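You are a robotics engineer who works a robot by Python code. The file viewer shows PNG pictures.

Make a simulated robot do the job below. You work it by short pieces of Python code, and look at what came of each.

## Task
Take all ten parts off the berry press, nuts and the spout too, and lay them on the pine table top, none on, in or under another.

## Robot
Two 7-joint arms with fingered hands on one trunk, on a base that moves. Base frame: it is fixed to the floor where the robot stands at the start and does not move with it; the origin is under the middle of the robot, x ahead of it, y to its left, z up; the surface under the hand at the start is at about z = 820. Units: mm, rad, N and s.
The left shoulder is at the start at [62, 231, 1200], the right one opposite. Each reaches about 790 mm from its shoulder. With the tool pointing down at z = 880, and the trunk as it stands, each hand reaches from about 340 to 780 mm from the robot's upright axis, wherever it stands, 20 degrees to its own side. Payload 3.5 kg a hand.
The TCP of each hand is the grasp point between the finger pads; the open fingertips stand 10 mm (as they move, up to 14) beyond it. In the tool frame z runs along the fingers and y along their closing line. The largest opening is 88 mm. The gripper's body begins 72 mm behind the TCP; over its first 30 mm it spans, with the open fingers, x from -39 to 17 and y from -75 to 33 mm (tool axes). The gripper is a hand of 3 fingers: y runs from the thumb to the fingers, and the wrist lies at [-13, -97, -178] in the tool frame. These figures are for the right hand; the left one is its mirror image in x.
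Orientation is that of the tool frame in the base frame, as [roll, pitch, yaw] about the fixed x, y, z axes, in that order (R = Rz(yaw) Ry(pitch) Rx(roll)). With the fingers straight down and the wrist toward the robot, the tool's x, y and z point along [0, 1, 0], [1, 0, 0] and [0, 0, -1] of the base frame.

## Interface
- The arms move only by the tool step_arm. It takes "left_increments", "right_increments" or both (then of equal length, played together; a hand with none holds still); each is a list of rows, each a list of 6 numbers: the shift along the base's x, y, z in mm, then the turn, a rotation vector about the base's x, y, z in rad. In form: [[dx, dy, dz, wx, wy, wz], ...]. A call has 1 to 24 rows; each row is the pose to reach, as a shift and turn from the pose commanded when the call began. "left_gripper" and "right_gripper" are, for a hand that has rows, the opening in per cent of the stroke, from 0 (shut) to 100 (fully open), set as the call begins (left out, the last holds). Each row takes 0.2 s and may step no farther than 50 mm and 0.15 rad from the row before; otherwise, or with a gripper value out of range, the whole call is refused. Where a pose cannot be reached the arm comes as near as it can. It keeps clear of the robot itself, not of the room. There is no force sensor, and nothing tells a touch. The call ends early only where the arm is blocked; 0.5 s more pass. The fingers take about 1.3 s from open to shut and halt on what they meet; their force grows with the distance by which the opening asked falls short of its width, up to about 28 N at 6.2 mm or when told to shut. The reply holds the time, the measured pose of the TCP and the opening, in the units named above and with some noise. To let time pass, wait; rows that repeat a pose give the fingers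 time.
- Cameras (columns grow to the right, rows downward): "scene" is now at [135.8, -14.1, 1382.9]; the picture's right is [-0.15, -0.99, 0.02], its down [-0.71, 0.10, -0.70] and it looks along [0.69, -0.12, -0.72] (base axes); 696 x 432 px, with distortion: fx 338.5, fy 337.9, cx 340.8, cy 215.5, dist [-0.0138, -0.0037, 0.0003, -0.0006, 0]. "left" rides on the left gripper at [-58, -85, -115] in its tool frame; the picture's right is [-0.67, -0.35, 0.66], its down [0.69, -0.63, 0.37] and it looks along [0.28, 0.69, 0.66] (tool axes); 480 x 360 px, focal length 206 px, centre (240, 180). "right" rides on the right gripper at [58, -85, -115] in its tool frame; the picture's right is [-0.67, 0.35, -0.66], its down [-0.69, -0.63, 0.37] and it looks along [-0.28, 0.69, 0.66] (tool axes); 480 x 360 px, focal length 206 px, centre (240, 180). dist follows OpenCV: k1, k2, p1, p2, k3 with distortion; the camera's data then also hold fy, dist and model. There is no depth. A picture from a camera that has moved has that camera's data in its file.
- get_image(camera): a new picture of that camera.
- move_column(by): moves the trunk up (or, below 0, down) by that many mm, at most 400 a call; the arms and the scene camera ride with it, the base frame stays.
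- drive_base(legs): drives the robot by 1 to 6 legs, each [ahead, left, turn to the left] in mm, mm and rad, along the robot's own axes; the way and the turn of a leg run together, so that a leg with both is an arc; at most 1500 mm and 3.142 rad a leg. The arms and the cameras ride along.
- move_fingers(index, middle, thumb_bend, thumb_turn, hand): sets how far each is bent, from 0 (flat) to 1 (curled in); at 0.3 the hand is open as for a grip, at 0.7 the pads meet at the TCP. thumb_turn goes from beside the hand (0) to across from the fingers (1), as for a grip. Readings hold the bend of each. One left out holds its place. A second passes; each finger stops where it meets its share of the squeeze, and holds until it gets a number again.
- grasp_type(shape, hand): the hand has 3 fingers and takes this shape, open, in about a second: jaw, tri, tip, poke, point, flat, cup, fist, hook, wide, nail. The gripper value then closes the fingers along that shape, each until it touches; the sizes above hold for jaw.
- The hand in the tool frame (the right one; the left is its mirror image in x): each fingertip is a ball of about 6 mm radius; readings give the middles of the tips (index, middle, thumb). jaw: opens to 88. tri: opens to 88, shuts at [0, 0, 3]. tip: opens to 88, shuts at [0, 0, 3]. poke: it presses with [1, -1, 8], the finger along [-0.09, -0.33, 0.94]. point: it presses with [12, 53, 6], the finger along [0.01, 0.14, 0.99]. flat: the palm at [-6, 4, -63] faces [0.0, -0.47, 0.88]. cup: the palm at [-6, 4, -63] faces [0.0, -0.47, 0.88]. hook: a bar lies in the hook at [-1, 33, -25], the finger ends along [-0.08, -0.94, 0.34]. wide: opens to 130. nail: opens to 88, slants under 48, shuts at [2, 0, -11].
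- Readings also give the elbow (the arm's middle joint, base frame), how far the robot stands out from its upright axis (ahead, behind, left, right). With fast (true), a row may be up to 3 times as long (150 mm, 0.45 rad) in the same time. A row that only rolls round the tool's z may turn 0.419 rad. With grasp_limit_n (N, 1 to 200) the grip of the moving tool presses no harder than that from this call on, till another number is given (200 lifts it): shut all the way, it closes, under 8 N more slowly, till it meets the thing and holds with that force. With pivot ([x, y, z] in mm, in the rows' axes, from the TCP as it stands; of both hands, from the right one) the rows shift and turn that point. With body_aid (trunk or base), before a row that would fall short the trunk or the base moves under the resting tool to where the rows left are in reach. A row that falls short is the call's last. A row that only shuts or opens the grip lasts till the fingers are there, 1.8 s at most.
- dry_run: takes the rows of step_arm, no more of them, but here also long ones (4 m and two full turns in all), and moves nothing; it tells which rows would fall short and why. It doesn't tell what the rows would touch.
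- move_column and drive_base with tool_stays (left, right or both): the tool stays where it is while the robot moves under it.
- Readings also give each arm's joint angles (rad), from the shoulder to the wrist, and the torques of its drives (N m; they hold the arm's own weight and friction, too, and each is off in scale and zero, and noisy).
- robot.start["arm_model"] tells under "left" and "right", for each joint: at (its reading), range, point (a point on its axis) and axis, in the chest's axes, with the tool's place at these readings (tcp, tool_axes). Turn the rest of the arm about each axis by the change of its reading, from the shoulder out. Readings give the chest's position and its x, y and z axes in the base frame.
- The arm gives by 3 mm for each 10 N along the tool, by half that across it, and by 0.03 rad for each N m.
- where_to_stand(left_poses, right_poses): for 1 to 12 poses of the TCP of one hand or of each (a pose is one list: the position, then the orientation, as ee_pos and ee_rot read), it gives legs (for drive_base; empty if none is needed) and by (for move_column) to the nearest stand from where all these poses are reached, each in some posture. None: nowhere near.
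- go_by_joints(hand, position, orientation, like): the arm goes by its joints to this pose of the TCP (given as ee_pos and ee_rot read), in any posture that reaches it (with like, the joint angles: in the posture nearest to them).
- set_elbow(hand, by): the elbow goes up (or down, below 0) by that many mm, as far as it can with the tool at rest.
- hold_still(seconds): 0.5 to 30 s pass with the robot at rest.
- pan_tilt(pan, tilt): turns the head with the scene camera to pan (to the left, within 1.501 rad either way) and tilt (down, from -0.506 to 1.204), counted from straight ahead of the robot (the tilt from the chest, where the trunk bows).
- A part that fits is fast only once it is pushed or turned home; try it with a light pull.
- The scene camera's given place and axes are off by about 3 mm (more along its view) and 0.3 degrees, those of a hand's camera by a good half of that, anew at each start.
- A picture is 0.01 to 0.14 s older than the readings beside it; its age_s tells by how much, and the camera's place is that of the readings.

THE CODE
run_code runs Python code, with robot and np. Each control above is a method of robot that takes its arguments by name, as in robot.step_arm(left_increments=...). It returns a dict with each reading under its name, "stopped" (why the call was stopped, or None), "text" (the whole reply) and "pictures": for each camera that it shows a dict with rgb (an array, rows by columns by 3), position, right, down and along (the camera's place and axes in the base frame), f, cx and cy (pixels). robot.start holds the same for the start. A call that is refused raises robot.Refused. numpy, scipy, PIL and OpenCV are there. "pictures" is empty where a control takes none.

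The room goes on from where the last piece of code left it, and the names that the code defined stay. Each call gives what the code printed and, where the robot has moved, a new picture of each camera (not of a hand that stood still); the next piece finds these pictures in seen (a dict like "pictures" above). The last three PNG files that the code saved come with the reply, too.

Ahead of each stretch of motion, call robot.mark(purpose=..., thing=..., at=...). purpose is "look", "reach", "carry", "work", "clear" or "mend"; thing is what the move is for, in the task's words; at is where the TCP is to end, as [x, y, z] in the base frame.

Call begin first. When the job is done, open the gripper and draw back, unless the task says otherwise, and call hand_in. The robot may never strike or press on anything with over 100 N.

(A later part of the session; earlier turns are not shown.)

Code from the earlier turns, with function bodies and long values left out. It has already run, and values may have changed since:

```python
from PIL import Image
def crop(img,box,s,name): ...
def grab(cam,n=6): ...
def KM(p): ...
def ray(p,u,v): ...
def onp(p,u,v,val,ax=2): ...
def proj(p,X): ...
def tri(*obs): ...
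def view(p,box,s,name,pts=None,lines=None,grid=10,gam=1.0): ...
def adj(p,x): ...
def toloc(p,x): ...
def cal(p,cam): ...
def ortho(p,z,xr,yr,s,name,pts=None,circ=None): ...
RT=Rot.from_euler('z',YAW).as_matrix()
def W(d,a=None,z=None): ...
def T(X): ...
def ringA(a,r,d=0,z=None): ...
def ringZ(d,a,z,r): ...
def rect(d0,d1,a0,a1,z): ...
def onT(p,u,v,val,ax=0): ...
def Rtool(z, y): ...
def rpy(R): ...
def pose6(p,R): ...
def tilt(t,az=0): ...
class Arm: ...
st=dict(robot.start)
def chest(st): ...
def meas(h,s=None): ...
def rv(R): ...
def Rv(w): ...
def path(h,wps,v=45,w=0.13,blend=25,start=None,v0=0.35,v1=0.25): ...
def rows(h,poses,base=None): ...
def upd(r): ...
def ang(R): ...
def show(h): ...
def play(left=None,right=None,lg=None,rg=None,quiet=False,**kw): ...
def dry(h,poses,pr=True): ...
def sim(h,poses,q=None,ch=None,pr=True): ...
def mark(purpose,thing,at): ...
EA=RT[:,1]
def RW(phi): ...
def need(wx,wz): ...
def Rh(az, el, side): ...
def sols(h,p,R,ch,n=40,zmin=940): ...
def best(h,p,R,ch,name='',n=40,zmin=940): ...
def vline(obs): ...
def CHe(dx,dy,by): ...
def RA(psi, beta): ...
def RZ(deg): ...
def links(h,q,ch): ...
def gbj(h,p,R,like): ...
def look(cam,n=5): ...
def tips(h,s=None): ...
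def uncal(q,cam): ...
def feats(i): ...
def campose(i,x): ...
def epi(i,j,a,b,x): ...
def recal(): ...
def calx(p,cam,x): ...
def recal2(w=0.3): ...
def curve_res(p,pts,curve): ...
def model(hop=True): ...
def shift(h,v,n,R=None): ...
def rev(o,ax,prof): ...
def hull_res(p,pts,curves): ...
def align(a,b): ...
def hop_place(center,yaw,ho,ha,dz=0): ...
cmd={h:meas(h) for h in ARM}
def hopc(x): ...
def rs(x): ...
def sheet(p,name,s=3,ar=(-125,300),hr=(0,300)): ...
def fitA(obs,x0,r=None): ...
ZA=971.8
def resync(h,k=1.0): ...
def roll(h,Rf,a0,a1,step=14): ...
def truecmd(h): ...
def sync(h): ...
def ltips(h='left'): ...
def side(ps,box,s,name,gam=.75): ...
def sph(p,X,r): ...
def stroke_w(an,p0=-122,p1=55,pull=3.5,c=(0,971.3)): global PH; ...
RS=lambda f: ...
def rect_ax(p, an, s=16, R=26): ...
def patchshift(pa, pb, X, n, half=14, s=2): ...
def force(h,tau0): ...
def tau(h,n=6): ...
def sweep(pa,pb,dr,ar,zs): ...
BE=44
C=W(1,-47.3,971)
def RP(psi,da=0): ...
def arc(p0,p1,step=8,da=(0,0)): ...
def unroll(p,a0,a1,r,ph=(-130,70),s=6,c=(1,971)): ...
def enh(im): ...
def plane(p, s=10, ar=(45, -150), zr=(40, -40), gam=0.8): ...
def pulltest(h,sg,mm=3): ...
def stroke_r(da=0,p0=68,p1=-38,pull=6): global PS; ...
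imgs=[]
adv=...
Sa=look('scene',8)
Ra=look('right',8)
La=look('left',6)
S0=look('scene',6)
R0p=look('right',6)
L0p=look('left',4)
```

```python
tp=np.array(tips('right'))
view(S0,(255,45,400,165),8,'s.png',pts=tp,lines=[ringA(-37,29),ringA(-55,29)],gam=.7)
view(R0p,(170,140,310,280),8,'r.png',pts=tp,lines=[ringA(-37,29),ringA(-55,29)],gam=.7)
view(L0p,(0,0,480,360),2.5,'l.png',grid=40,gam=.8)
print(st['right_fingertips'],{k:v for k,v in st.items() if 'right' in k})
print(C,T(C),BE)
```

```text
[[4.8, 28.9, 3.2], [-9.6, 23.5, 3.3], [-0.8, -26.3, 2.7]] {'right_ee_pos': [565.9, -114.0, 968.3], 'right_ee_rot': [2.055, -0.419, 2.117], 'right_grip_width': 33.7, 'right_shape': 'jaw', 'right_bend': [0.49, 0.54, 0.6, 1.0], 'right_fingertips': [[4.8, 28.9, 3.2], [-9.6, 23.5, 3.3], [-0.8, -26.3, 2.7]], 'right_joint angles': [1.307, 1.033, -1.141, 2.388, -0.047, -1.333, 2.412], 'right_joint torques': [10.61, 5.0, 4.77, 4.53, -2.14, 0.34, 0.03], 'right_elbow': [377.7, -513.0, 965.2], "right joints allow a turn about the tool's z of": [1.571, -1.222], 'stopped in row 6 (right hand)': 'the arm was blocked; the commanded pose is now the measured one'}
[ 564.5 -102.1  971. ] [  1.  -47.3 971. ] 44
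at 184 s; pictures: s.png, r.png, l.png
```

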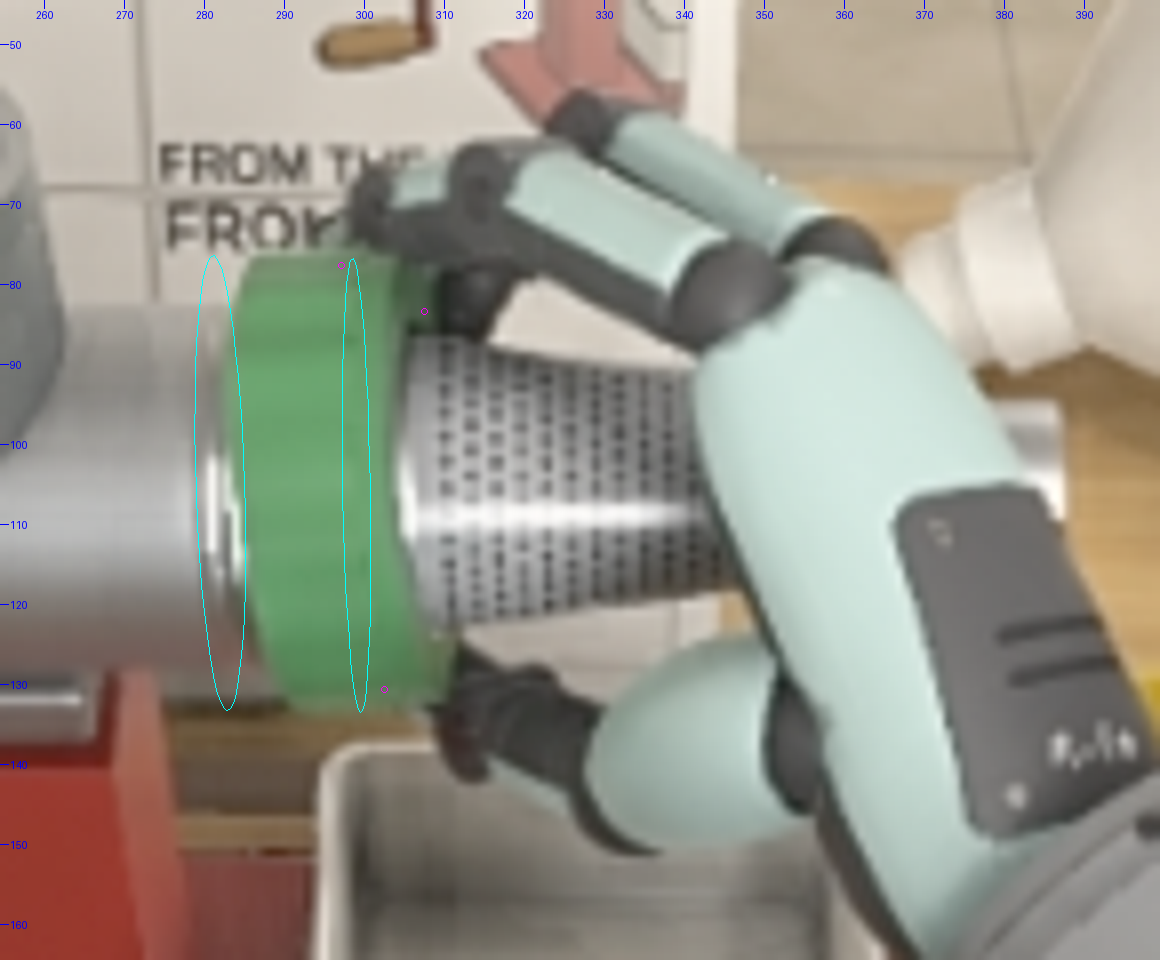

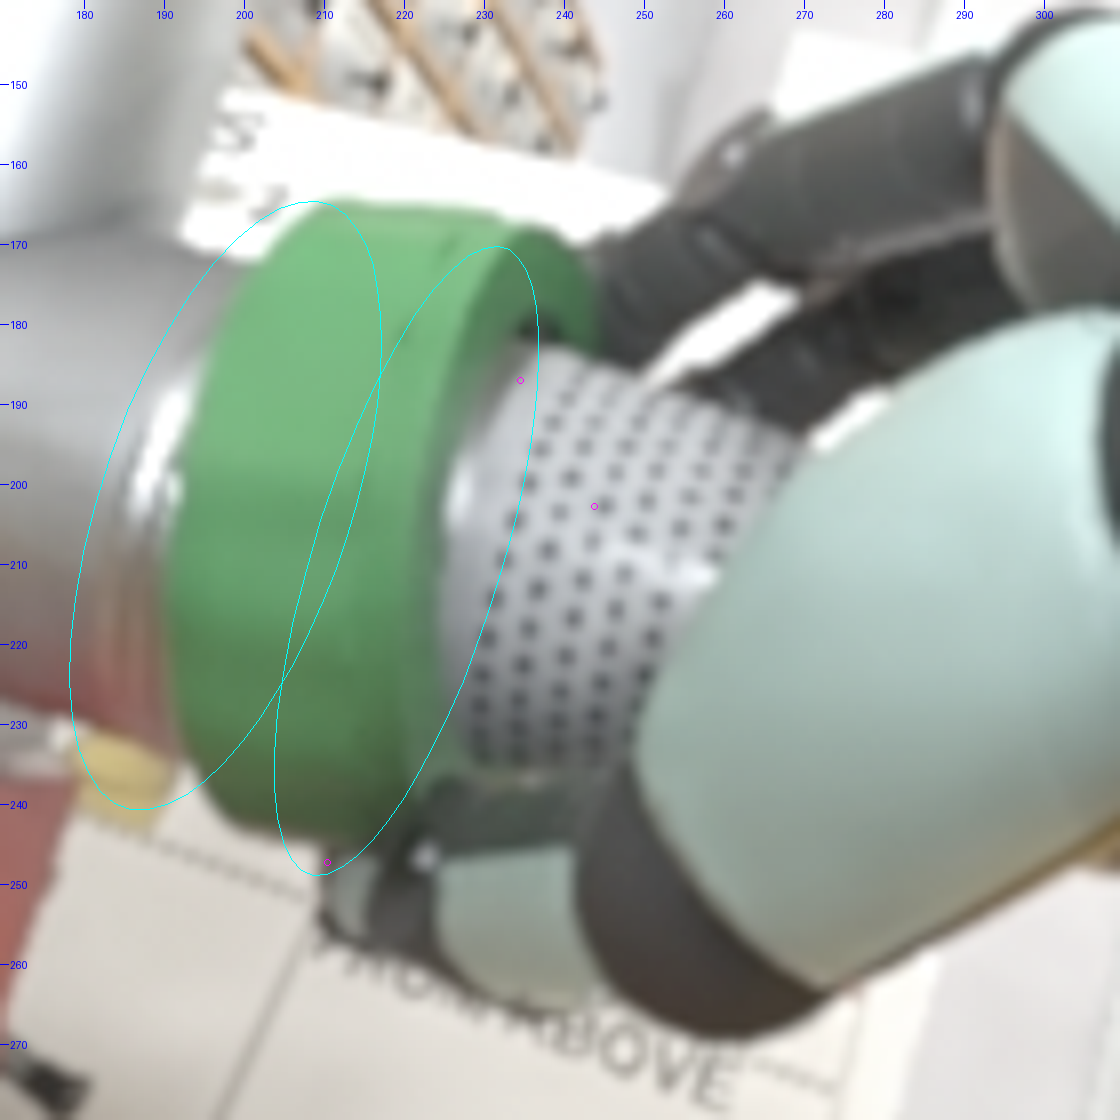

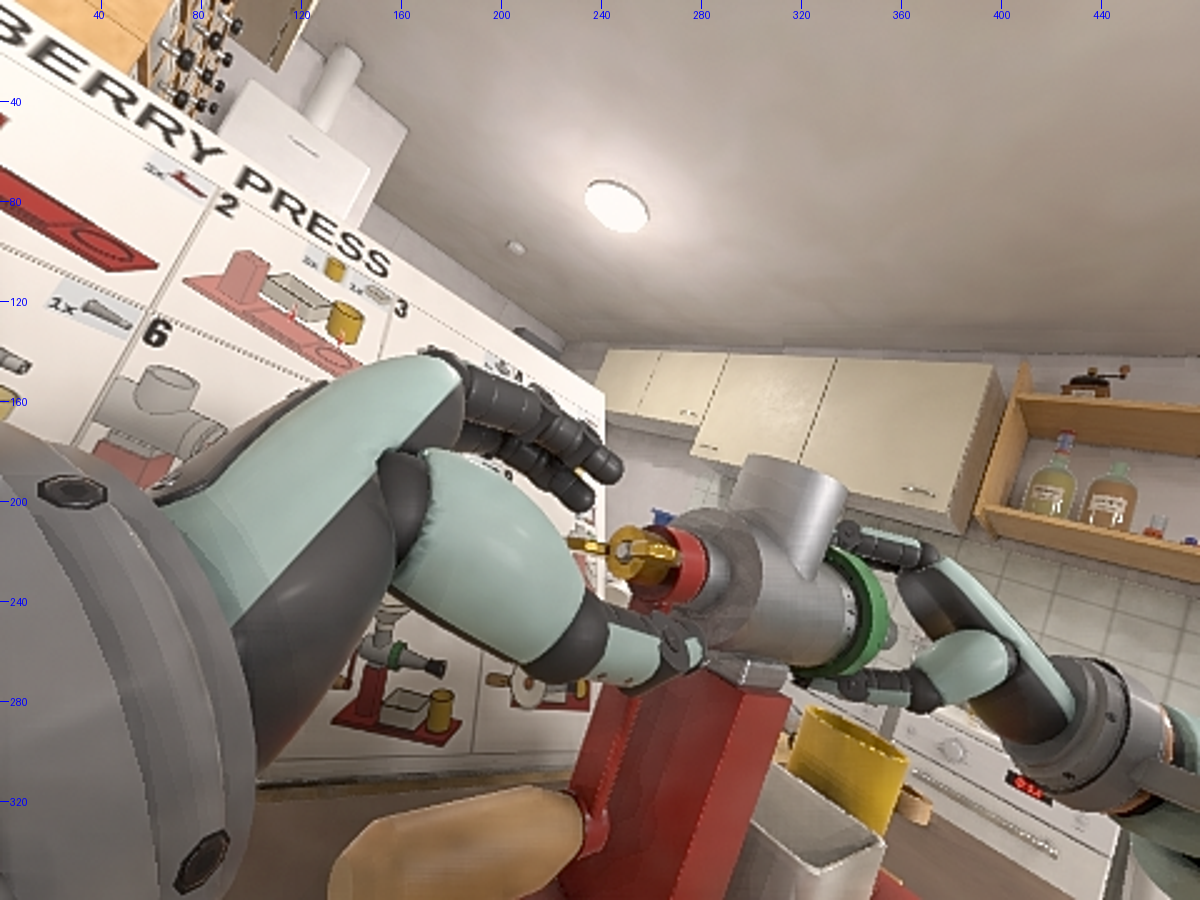

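```python
print(T(cmd['right'][0]))
ps=[RP(p,-9) for p in (-54,-36,-18,0)]
sl=[(RP(0,-9)[0]-EA*x,RP(0)[1]) for x in (30,60,90,115)]
o=sim('right',ps+sl)
```

```text
[  2.2 -59.9 970.1]
[  2.2 -56.3 970.1] [1.27, 1.01, -1.1, 2.38, -0.06, -1.31, 2.37] 0.0 0.0 [-138.7 -476.   953.7]
[  1.9 -56.3 969.8] [1.33, 1.02, -0.98, 2.39, 0.44, -1.36, 2.35] 0.0 0.0 [-132.1 -473.6  972.4]
[  1.5 -56.3 969.6] [1.42, 1.05, -0.9, 2.33, 0.9, -1.38, 2.35] 0.0 0.0 [-125.8 -471.2  999. ]
[  1.  -56.3 969.5] [1.52, 1.07, -0.88, 2.21, 1.32, -1.35, 2.32] 0.0 0.0 [-121.6 -467.9 1024.6]
[  1.  -86.3 969.5] [1.45, 1.17, -0.83, 2.25, 1.35, -1.29, 2.25] 0.0 0.0 [-140.5 -496.  1026.6]
[   1.  -116.3  969.5] [1.39, 1.28, -0.77, 2.27, 1.39, -1.21, 2.16] 0.0 0.0 [-163.  -522.5 1031.4]
[   1.  -146.3  969.5] [1.31, 1.39, -0.72, 2.29, 1.43, -1.11, 2.06] 0.0 0.0 [-188.8 -546.4 1039.2]
[   1.  -171.3  969.5] [1.24, 1.48, -0.67, 2.29, 1.47, -1.02, 1.96] 0.0 0.0 [-212.3 -563.6 1048.5]
at 184 s; pictures: none, as the robot has not moved
```

```python
mark('mend','ring nut',RP(0,-8.5)[0])
play(right=[cmd['right']]*2+arc(-54,0,8.2,(-12.6,-8.5)),rg=88);PS=0
S1=look('scene',6);R1=look('right',6)
tp=np.array(tips('right'));print([T(x) for x in tp])
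view(S1,(255,45,400,165),8,'s.png',pts=tp,lines=[ringA(-44,29),ringA(-62,29)],gam=.7)
view(R1,(150,120,330,300),6,'r.png',pts=tp,lines=[ringA(-44,29),ringA(-62,29)],gam=.7)
```

```text
right T [  2.  -54.8 969.6] err [1.  1.  0.1] rot err [0.3 0.3 0.1] grip 77.4 q [1.64, 1.12, -1.02, 2.21, 1.31, -1.25, 2.36] elbow [-124.9 -474.1 1052.3] t 187.6
[array([ 47.3, -50. , 970.9]), array([ 47.4, -58.9, 961.5]), array([-42.7, -52.6, 967.8])]
at 188 s; pictures: scene, right, s.png, r.png
```

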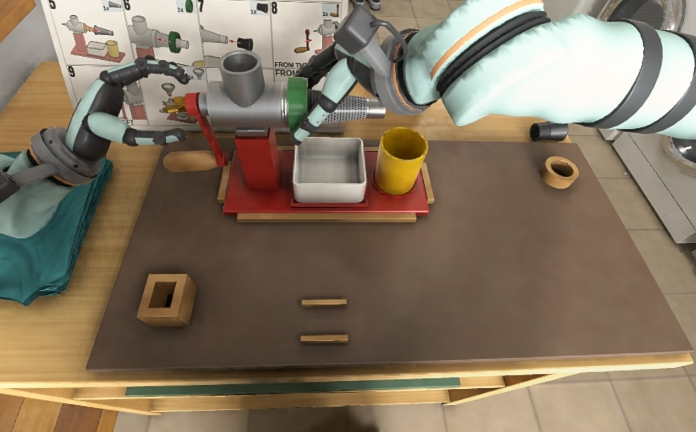

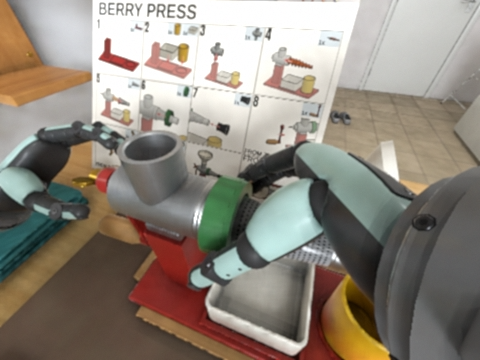

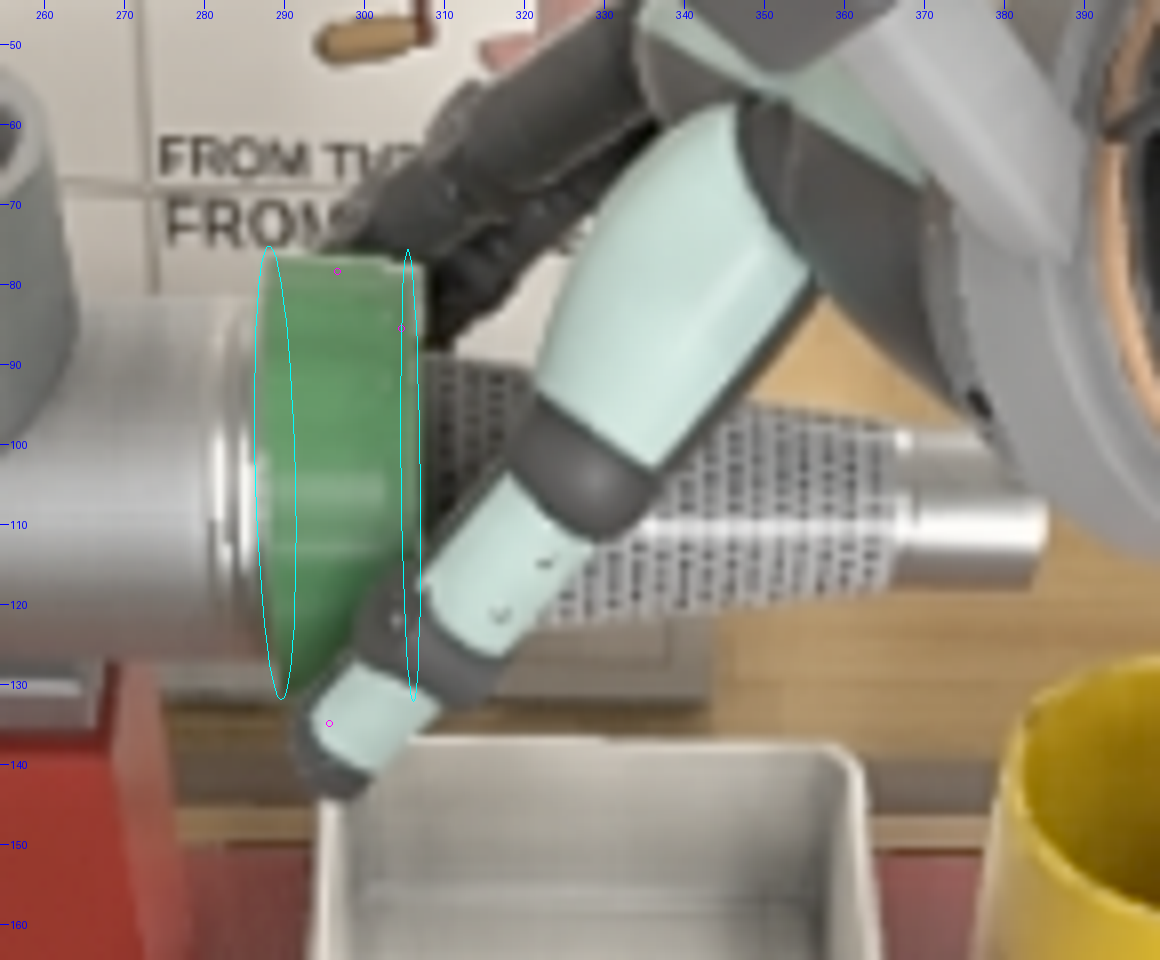

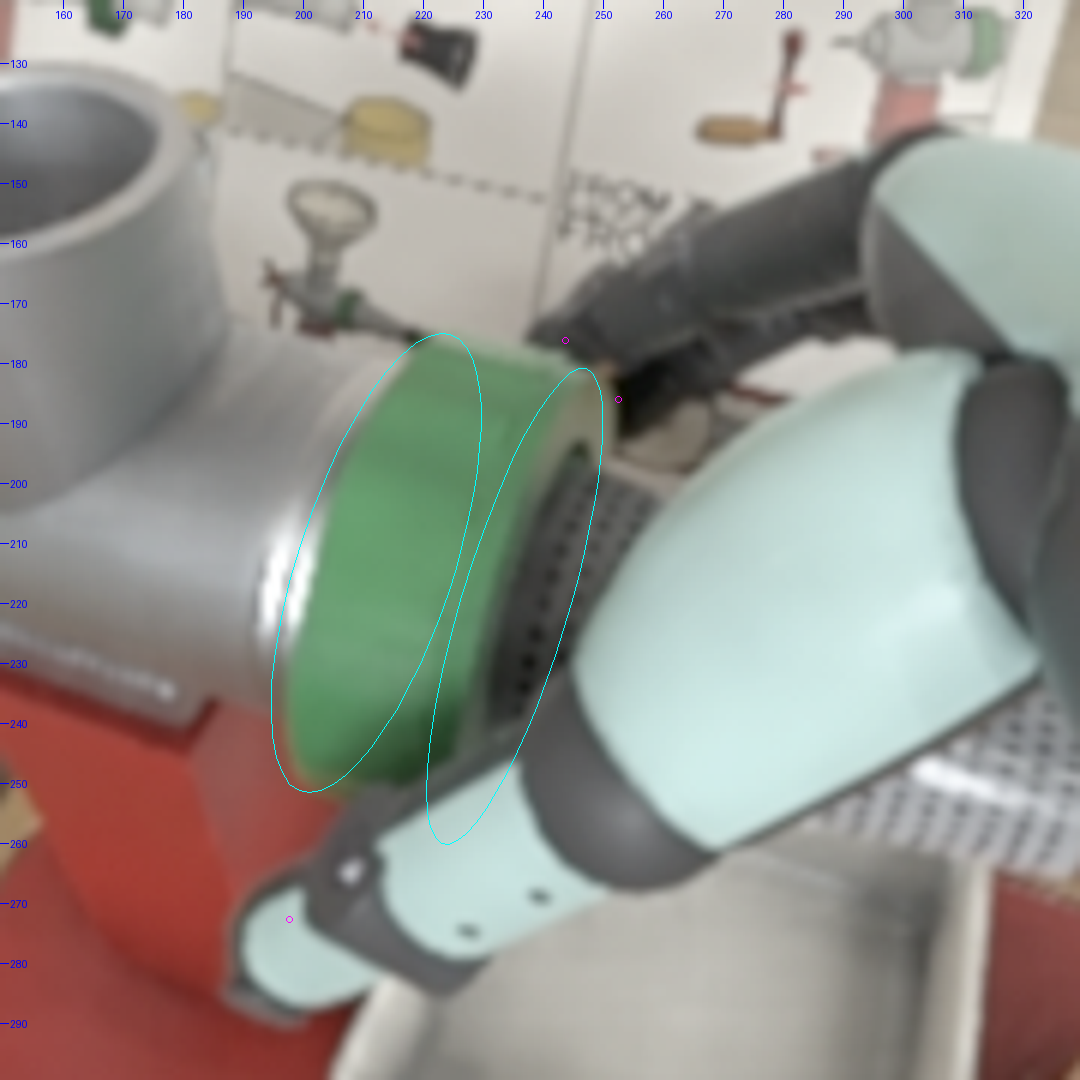

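```python
mark('reach','ring nut',cmd['right'][0]+RT@[-0.7,0.8,3])
play(right=shift('right',[-0.7,0.8,3],1)+shift('right',[-0.7,0.8,3],1),rg=74,grasp_limit_n=12,quiet=True)
play(right=[cmd['right']],rg=0);ltips('right')
mark('carry','ring nut',W(1,-175,971))
play(right=path('right',[(cmd['right'][0]+RT@[0,-25,-0.5],cmd['right'][1])],v=10));ltips('right')
S1=look('scene',6);R1=look('right',6)
tp=np.array(tips('right'))
view(S1,(265,45,410,165),8,'s.png',pts=tp,lines=[ringA(-69,29),ringA(-87,29)],gam=.7)
view(R1,(150,120,330,300),6,'r.png',pts=tp,lines=[ringA(-69,29),ringA(-87,29)],gam=.7)
```

```text
right T [  0.5 -55.2 972. ] err [ 0.2 -0.2 -0.5] rot err [0.3 0.1 0. ] grip 53.2 q [1.65, 1.12, -1.02, 2.21, 1.31, -1.26, 2.36] elbow [-127.5 -470.7 1055.8] t 189.7
[[4.7, 32.9, 3.3], [-10.8, 33.5, 2.9], [0.2, -32.1, 2.5]] [array([ 33.4, -49.5, 972.8]), array([ 33.9, -60.9, 962.3]), array([-31.6, -53.3, 970.4])]
right T [ -0.1 -79.2 972.3] err [-0.4  0.8  0.3] rot err [0.3 0.1 0. ] grip 52.1 q [1.61, 1.21, -0.99, 2.24, 1.33, -1.21, 2.3] elbow [-142.5 -497.9 1060.4] t 191.1
[[4.7, 32.9, 3.3], [-10.8, 33.5, 2.9], [0.0, -33.0, 3.7]] [array([ 32.8, -73.5, 973.1]), array([ 33.4, -84.9, 962.6]), array([-33.1, -76.6, 969.7])]
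at 191 s; pictures: scene, right, s.png, r.png
```

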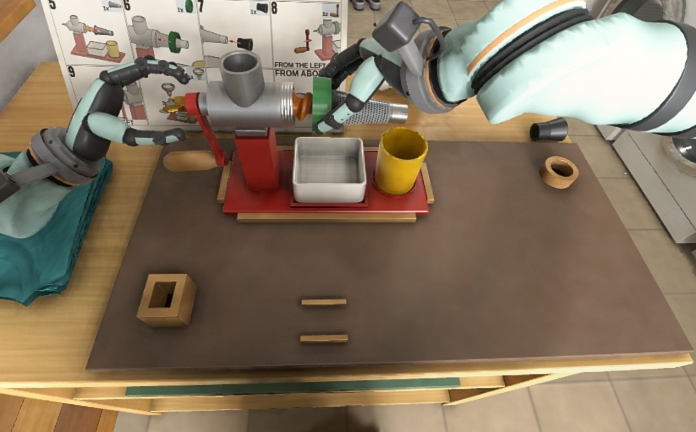

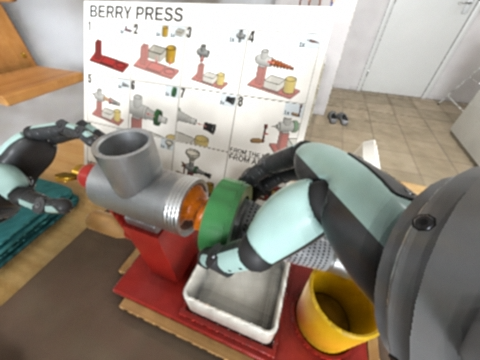

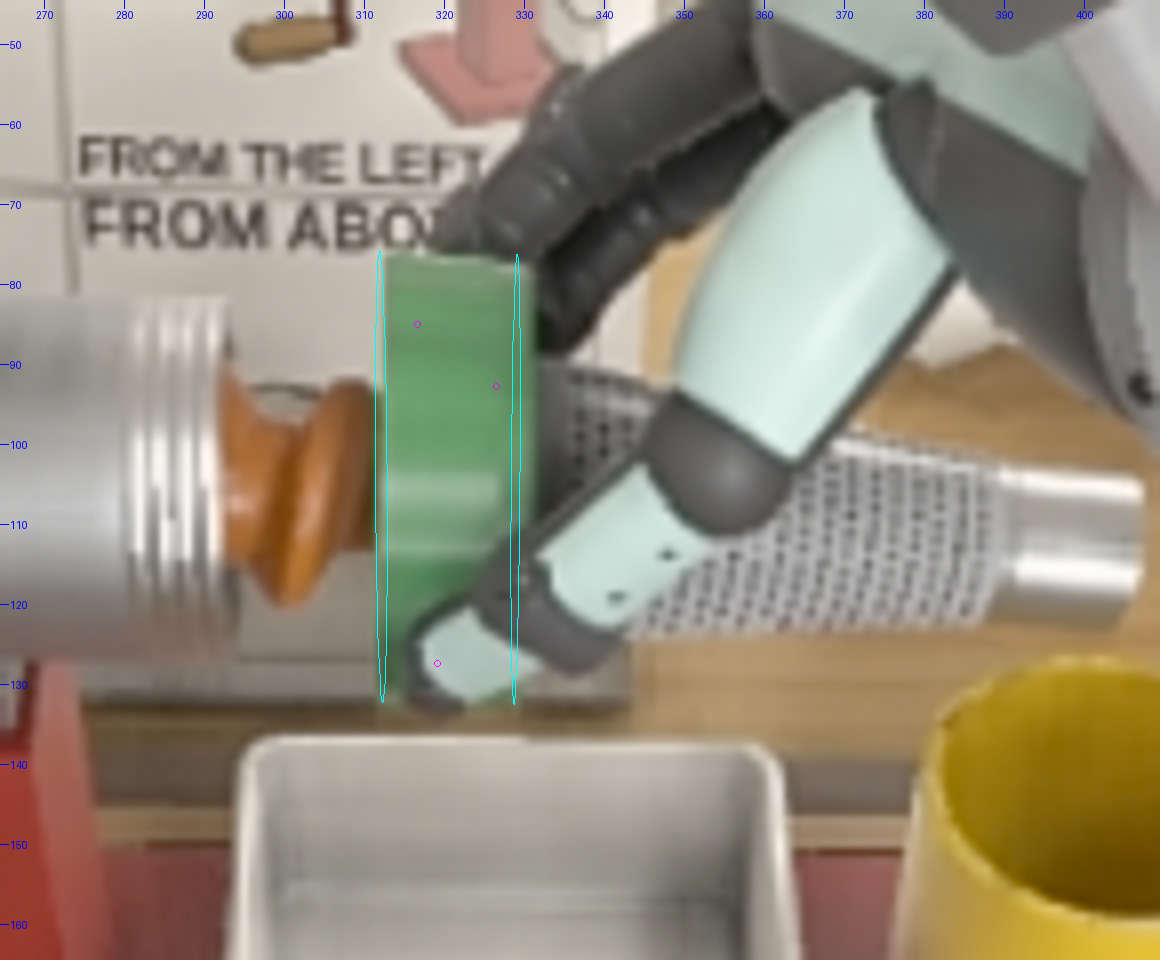

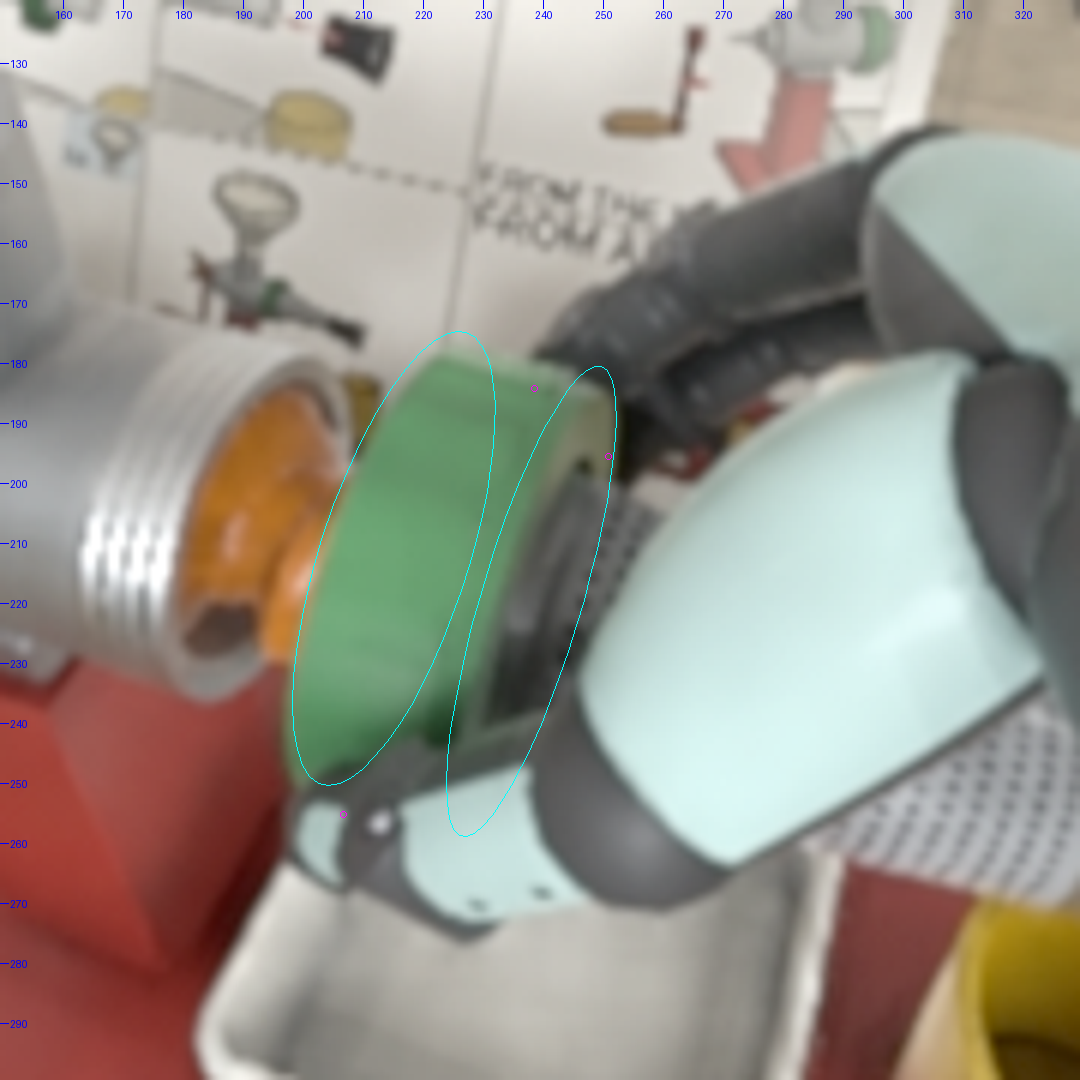

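```python
from scipy.optimize import least_squares
def ringfit(x,w=18,r=28.8):
    o=W(x[0],x[1],x[2]);ax=RT@np.array([x[3],-1,x[4]]);return rev(o,ax,[(-w/2,r),(w/2,r)])
def res(x):
    c=ringfit(x)
    return np.r_[hull_res(S1,[(314,76.3),(322,76.3),(329,77),(312.4,90),(312.3,105),(312.6,125),(331.2,85),(331.2,100),(314,132.6)],c),
      hull_res(R1,[(222,179),(215,188),(209,198),(204,210),(200,222),(197.6,240),(230,179.8),(238,181.5),(252,190)],c),
      curve_res(R1,[(240,186),(232,203),(226.5,224)],c[1])*np.array(.5)]
f=least_squares(res,[0,-79,970.5,0,0],diff_step=None,x_scale=[1,1,1,.03,.03],jac=lambda x:np.array([(res(x+e)-res(x-e))/(2*e.sum()) for e in np.diag([.3,.3,.3,.01,.01])]).T)
print(f.x.round(3),f.fun.round(1))
p,R=meas('right');RC=R.T@(W(*f.x[:3])-p);RAX=R.T@RT@np.array([f.x[3],-1,f.x[4]]);RAX/=np.linalg.norm(RAX);print(RC,RAX,np.degrees(np.arctan2(-RAX[0],-RAX[2])))
view(R1,(150,120,330,300),6,'r.png',lines=ringfit(f.x),gam=.7)
ch=chest(st)
for psi in (45,70,90,110):
    for (d,a) in ((272,-350),(270,-425)):
        for be in (25,-10,-46):
            best('right',W(d,a,835 if be<0 else 850),RZ(psi)@RA(0,be),ch,name=f'{psi} {d} {a} {be}',n=14)
```

```text
[ -3.6 -79.6 972.7   0.    0. ] [-1.3 -1.4 -0.7 -0.1 -0.4 -0.8 -0.6 -0.4  0.1  0.2  1.3  0.9  0.7  0.1
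 -0.   1.1  0.9  0.3  2.   1.8  1.2]
[ 0.  -3.6 -0.6] [-0.7  0.  -0.7] 44.60909645972253
45 272 -350 25 none
45 272 -350 -10 1 0.21 [1.47, 0.68, -0.11, 0.54, -2.65, 1.44, 1.84] [ -94. -386.  978.]
45 272 -350 -10 -1 0.52 [1.81, 0.38, 1.84, 0.55, -0.52, -1.43, -1.0] [ -80. -309. 1022.]
45 272 -350 -46 1 0.28 [1.73, -0.12, 1.65, 1.27, 2.31, 1.07, 0.86] [-122. -178.  963.]
45 272 -350 -46 -1 0.28 [1.74, -0.12, 1.67, 1.27, -0.27, -1.06, -1.72] [-121. -177.  967.]
45 270 -425 25 none
45 270 -425 -10 none
45 270 -425 -46 1 0.09 [1.91, 1.18, -2.07, 1.22, -2.34, 0.34, -2.91] [-133. -475. 1093.]
45 270 -425 -46 -1 1.18 [1.27, 1.14, -0.9, 1.22, 1.06, -0.79, -0.14] [-153. -505.  981.]
70 272 -350 25 none
70 272 -350 -10 none
70 272 -350 -46 1 0.54 [1.89, 1.14, -2.02, 1.17, -0.47, 0.17, 1.36] [-127. -467. 1085.]
70 272 -350 -46 -1 1.13 [1.23, 1.04, -0.73, 1.16, 1.54, -0.75, -0.93] [-146. -489.  959.]
70 270 -425 25 none
70 270 -425 -10 none
70 270 -425 -46 1 1.01 [1.27, 1.18, -0.9, 1.05, -1.51, 0.66, 1.5] [-159. -514.  987.]
70 270 -425 -46 -1 1.0 [1.17, 1.11, -0.65, 1.04, 1.81, -0.79, -1.24] [-161. -508.  963.]
90 272 -350 25 none
90 272 -350 -10 none
90 272 -350 -46 1 0.84 [1.34, 1.03, -0.86, 0.87, -1.32, 0.94, 0.94] [-133. -476.  979.]
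90 272 -350 -46 -1 0.67 [1.52, 0.27, 1.32, 0.88, 0.61, -1.85, -1.81] [ -95. -304.  940.]
90 270 -425 25 none
90 270 -425 -10 none
90 270 -425 -46 1 0.59 [1.7, 1.1, -1.93, 0.62, -0.15, 1.01, 0.34] [-122. -467. 1040.]
90 270 -425 -46 -1 0.59 [1.39, 0.56, 0.96, 0.62, 1.0, -1.77, -1.78] [-104. -392.  943.]
110 272 -350 25 none
110 272 -350 -10 none
110 272 -350 -46 none
110 270 -425 25 none
110 270 -425 -10 none
110 270 -425 -46 none
at 191 s; pictures: r.png
```

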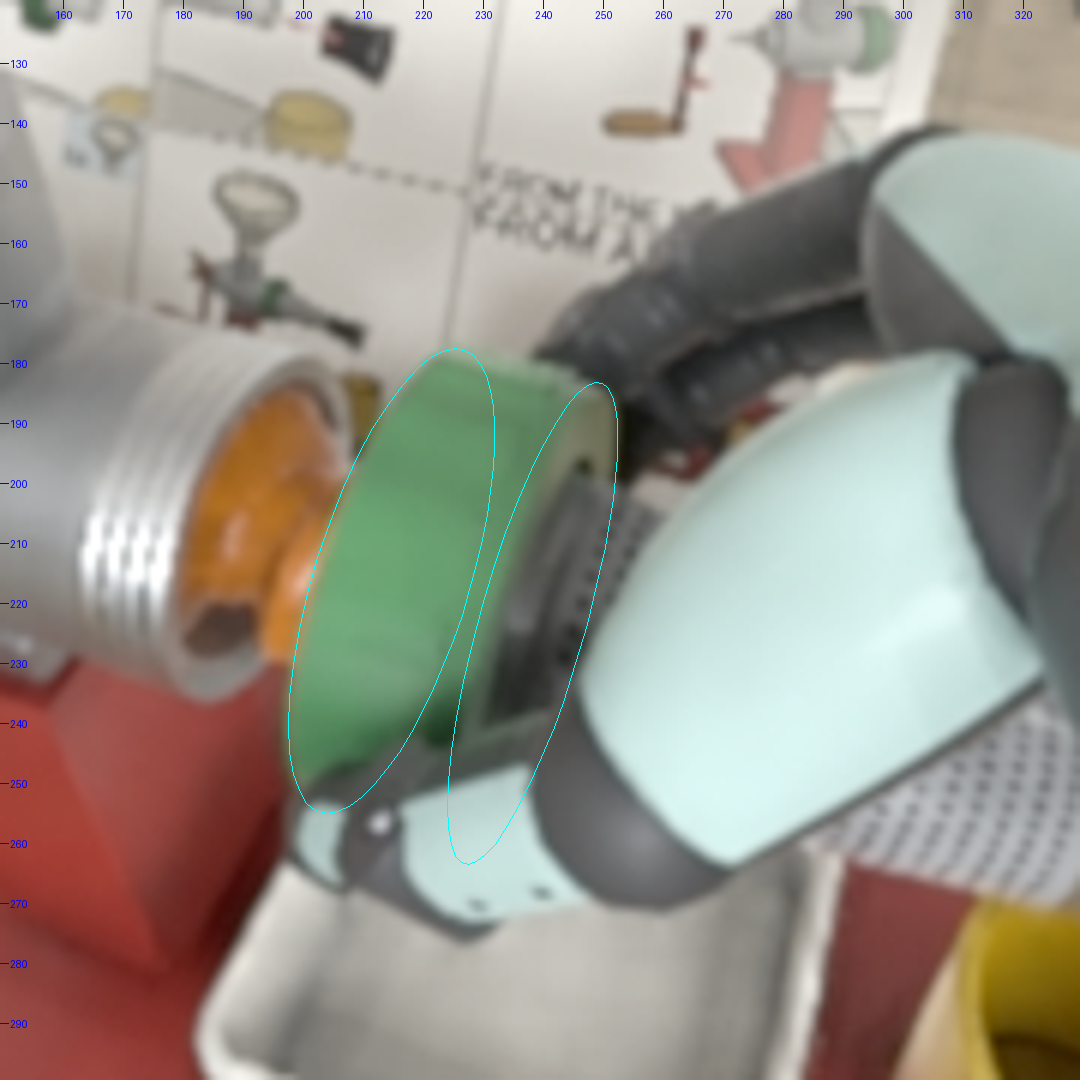

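```python
def PR(d,a,z,be,yaw=0): return (W(d,a,z),RZ(yaw)@RA(0,be))
wa=[PR(0,-112,972,38),PR(0,-150,973,29)]
wb=[PR(10,-200,985,24),PR(150,-380,955,20,-15),PR(260,-461,885,10,-22),PR(265,-463,849,-12,-8),PR(265,-463,840,-32,6),PR(265,-463,832,-46,15)]
wc=[PR(265,-463,940,-46,15),PR(262,-392,935,-46,40),PR(262,-392,829,-46,40)]
ps=path('right',wa+wb+wc,v=45,w=.13)
o=sim('right',ps,pr=False)
for (p,R),(q,e,er,el) in list(zip(ps,o))[::2]:
    L=links('right',q,ch);print(T(p),[round(float(x),2) for x in q],round(e,1),round(er,2),el.round(),'wr',L['wr'].round(),'cam',L['cam'].round())
print([ (round(j['range'][0],2),round(j['range'][1],2)) for j in robot.start['arm_model']['right']['joints']] if 'joints' in robot.start['arm_model']['right'] else robot.start['arm_model']['right'].keys())
```

```text
[   0.1 -100.   972. ] [1.62, 1.26, -0.99, 2.24, 1.41, -1.23, 2.23] 0.0 0.0 [-150. -505. 1066.] wr [ -97. -225. 1100.] cam [ -85. -130. 1097.]
[   3.6 -167.8  977.3] [1.69, 1.42, -1.01, 2.24, 1.66, -1.35, 2.0] 0.0 0.0 [-181. -532. 1094.] wr [ -93. -261. 1130.] cam [ -81. -169. 1106.]
[  43.9 -243.6  977.7] [1.62, 1.56, -0.99, 2.11, 1.74, -1.3, 1.74] 0.0 0.0 [-214. -557. 1098.] wr [ -58. -319. 1137.] cam [ -40. -230. 1106.]
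[  97.4 -312.4  966.3] [1.55, 1.58, -1.0, 1.9, 1.74, -1.24, 1.56] 0.0 0.0 [-222. -564. 1092.] wr [ -10. -373. 1127.] cam [  16. -287. 1095.]
[ 152.  -379.7  952.4] [1.51, 1.54, -1.02, 1.63, 1.74, -1.21, 1.38] 0.0 0.0 [-211. -559. 1081.] wr [  40. -424. 1116.] cam [  74. -342. 1080.]
[ 214.7 -427.6  913.8] [1.52, 1.35, -1.05, 1.25, 1.67, -1.22, 1.2] 0.0 0.0 [-170. -527. 1057.] wr [ 105. -449. 1083.] cam [ 144. -373. 1040.]
[ 261.1 -461.4  877. ] [1.58, 1.12, -1.09, 0.83, 1.59, -1.2, 0.93] 0.0 0.0 [-127. -476. 1037.] wr [ 159. -457. 1052.] cam [ 195. -389.  996.]
[ 263.9 -462.6  856.9] [1.59, 1.05, -1.14, 0.78, 1.5, -1.2, 0.77] 0.0 0.0 [-117. -459. 1031.] wr [ 169. -434. 1034.] cam [ 193. -375.  963.]
[ 265.  -463.   845.7] [1.59, 1.04, -1.21, 0.83, 1.38, -1.19, 0.68] 0.0 0.0 [-115. -455. 1027.] wr [ 169. -411. 1017.] cam [ 184. -366.  934.]
[ 265.  -463.   840.3] [1.58, 1.05, -1.28, 0.94, 1.23, -1.16, 0.63] 0.0 0.0 [-118. -459. 1025.] wr [ 160. -391.  998.] cam [ 170. -362.  908.]
[ 265.  -463.   834.1] [1.56, 1.08, -1.35, 1.07, 1.02, -1.12, 0.64] 0.0 0.0 [-123. -469. 1022.] wr [ 144. -375.  972.] cam [ 154. -365.  877.]
[ 265.  -463.   915.2] [1.68, 1.15, -1.32, 1.13, 1.12, -1.23, 0.54] 0.0 0.0 [-128. -475. 1057.] wr [ 141. -373. 1048.] cam [ 151. -366.  953.]
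[ 263.5 -427.4  937.5] [1.69, 1.21, -1.29, 1.26, 1.17, -1.13, 0.36] 0.0 0.0 [-138. -488. 1067.] wr [ 123. -367. 1070.] cam [ 131. -358.  976.]
[ 262.  -392.   910.4] [1.63, 1.23, -1.28, 1.34, 1.15, -0.94, 0.2] 0.0 0.0 [-143. -497. 1057.] wr [ 111. -363. 1043.] cam [ 118. -352.  949.]
[ 262.  -392.   845.4] [1.52, 1.18, -1.3, 1.32, 0.98, -0.84, 0.3] 0.0 0.0 [-140. -494. 1027.] wr [ 111. -363.  978.] cam [ 118. -352.  884.]
dict_keys(['at', 'range', 'point', 'axis', 'slides', 'tcp', 'tool_axes'])
at 191 s; pictures: none, as the robot has not moved
```

```python
mark('carry','ring nut and screen',W(265,-463,832))
play(right=path('right',[PR(0,-114,972,37)],v=14),grasp_limit_n=15);ltips('right')
S1=look('scene',6);R1=look('right',6)
tp=np.array(tips('right'))
view(S1,(275,45,460,175),6.5,'s.png',pts=tp,gam=.7)
view(R1,(110,120,350,330),5,'r.png',pts=tp,gam=.7)
```

```text
right T [   0.8 -112.7  972.8] err [0.8 1.3 0.8] rot err [0.1 0.  0.1] grip 50.7 q [1.65, 1.3, -1.0, 2.25, 1.48, -1.26, 2.19] elbow [-157.4 -513.7 1076.5] t 192.6
[[6.4, 32.8, 3.3], [-10.0, 31.1, 3.5], [-0.9, -32.5, 2.1]] [array([  33.6, -105.5,  974. ]), array([  31.9, -118.5,  964. ]), array([ -31.7, -112.2,  970.6])]
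at 193 s; pictures: scene, right, s.png, r.png
```

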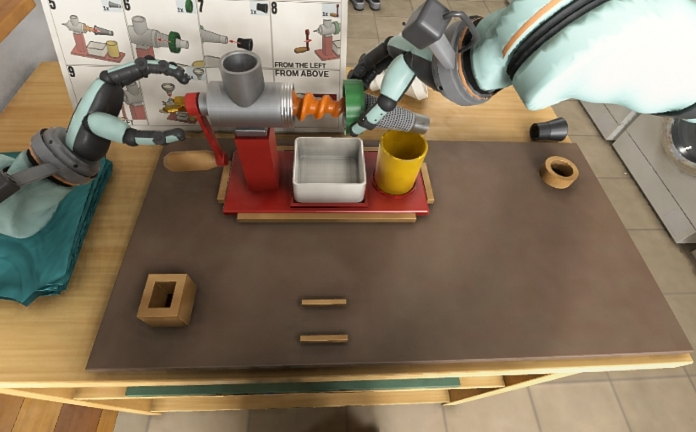

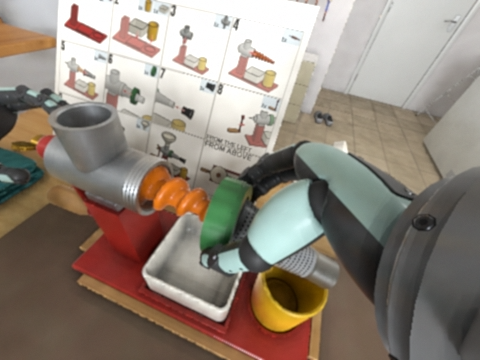

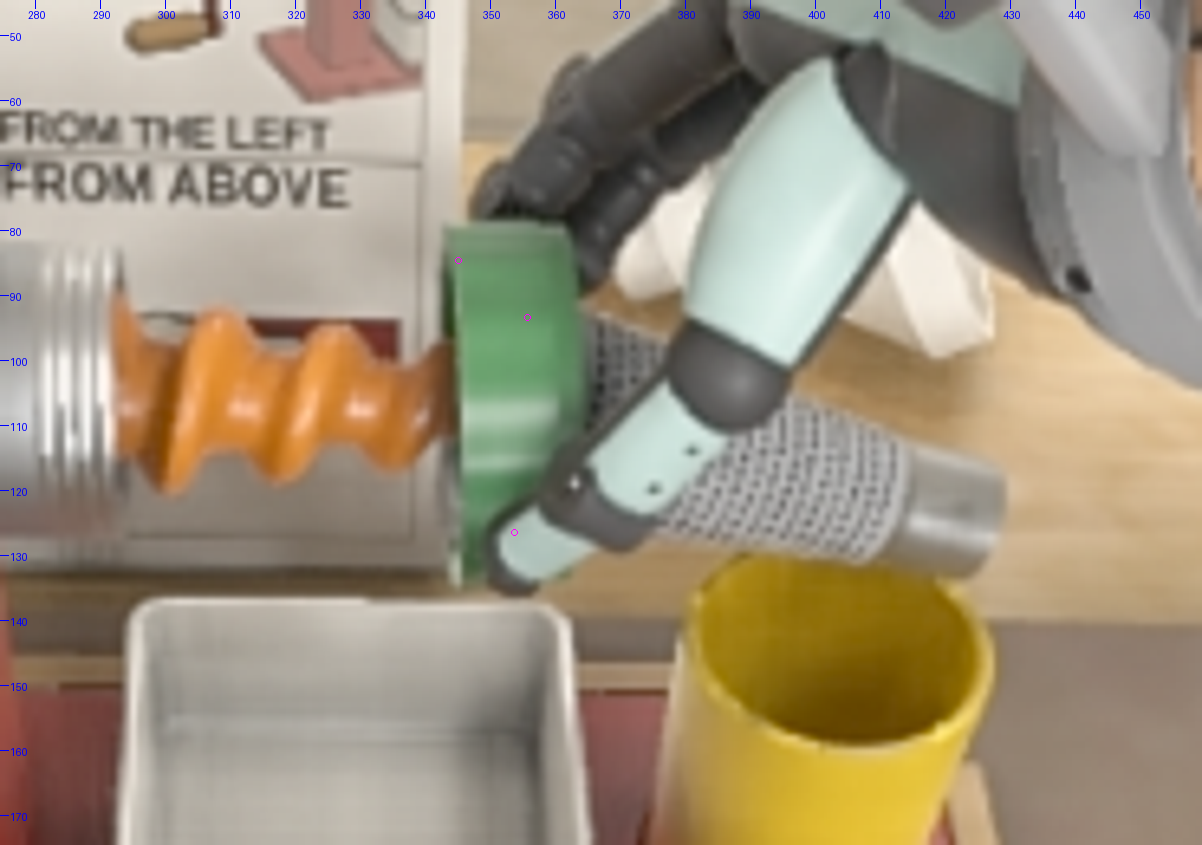

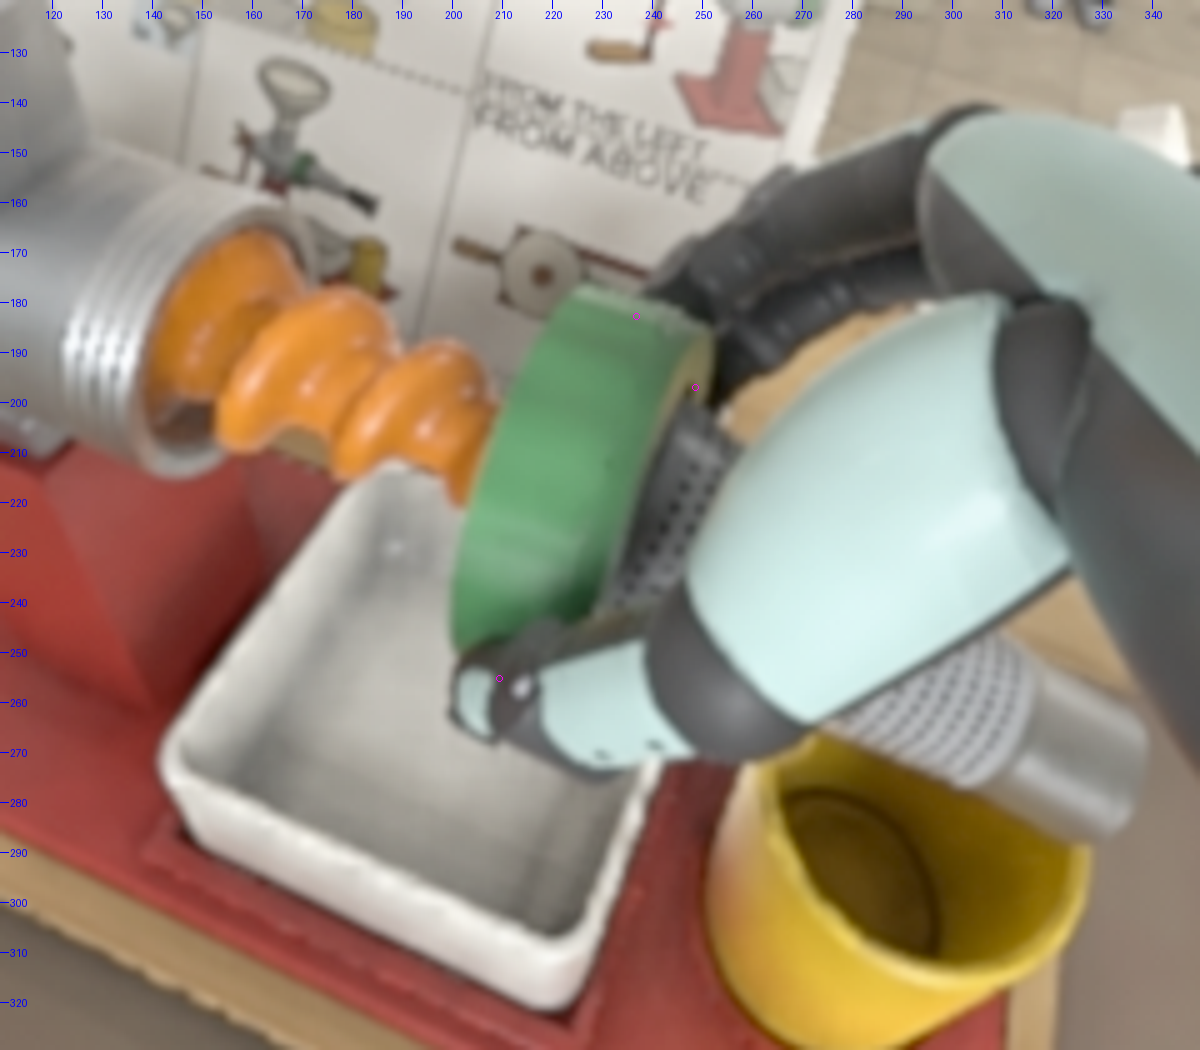

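```python
X,e=tri((S1,425.5,124),(R1,332,275.5));print(T(X),e, onT(S1,425.5,124,0), onT(R1,332,275.5,0))
def res(x):
    c=ringfit(x)
    return np.r_[hull_res(S1,[(344,79),(352,79),(360,79.5),(342.7,88),(344,130),(344.3,134.5),(363.5,90),(364.6,102),(361,133)],c),
      hull_res(R1,[(224,177),(217.5,186),(211,200),(204.5,218),(200,238),(200,248),(235,178.5),(244,180.5),(252,190)],c),
      curve_res(R1,[(245,188),(238,204),(230,230)],c[1])*np.array(.5),curve_res(S1,[(345,90),(345.3,105),(345.3,120)],c[0]),(x[0]-0.8)*.5]
f=least_squares(res,[0,-113,970.5,0,0.1],x_scale=[1,1,1,.03,.03],jac=lambda x:np.array([(res(x+e)-res(x-e))/(2*e.sum()) for e in np.diag([.3,.3,.3,.01,.01])]).T,loss='soft_l1')
print(f.x.round(3),f.fun.round(1))
p,R=meas('right');RC=R.T@(W(*f.x[:3])-p);RAX=R.T@RT@np.array([f.x[3],-1,f.x[4]]);RAX/=np.linalg.norm(RAX);print(RC,list(RAX.round(3)),np.degrees(np.arctan2(-RAX[0],-RAX[2])))
view(R1,(150,120,330,300),6,'r.png',lines=ringfit(f.x),gam=.7)
view(S1,(305,45,450,165),8,'s.png',lines=ringfit(f.x),gam=.7)
L1=look('left',4);view(L1,(270,180,420,300),8,'l.png',lines=ringfit(f.x),gam=.7)
```

```text
[   2.  -199.9  946.1] [0.3 0.3] [   0.  -199.4  947.9] [   0.  -198.2  949.4]
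[  -0.1 -112.1  971.2    0.     0.1] [ 1.   1.3  0.8  0.6 -0.1 -1.1 -1.2 -1.6 -0.3 -1.1 -0.3  0.3  0.2 -0.1
 -0.1 -0.4 -1.  -0.5  0.7  0.7  0.4  0.6  0.1  0.3 -0.4]
[-0.5 -0.8  1.7] [np.float64(-0.763), np.float64(0.028), np.float64(-0.645)] 49.780476701458355
at 193 s; pictures: r.png, s.png, l.png
```

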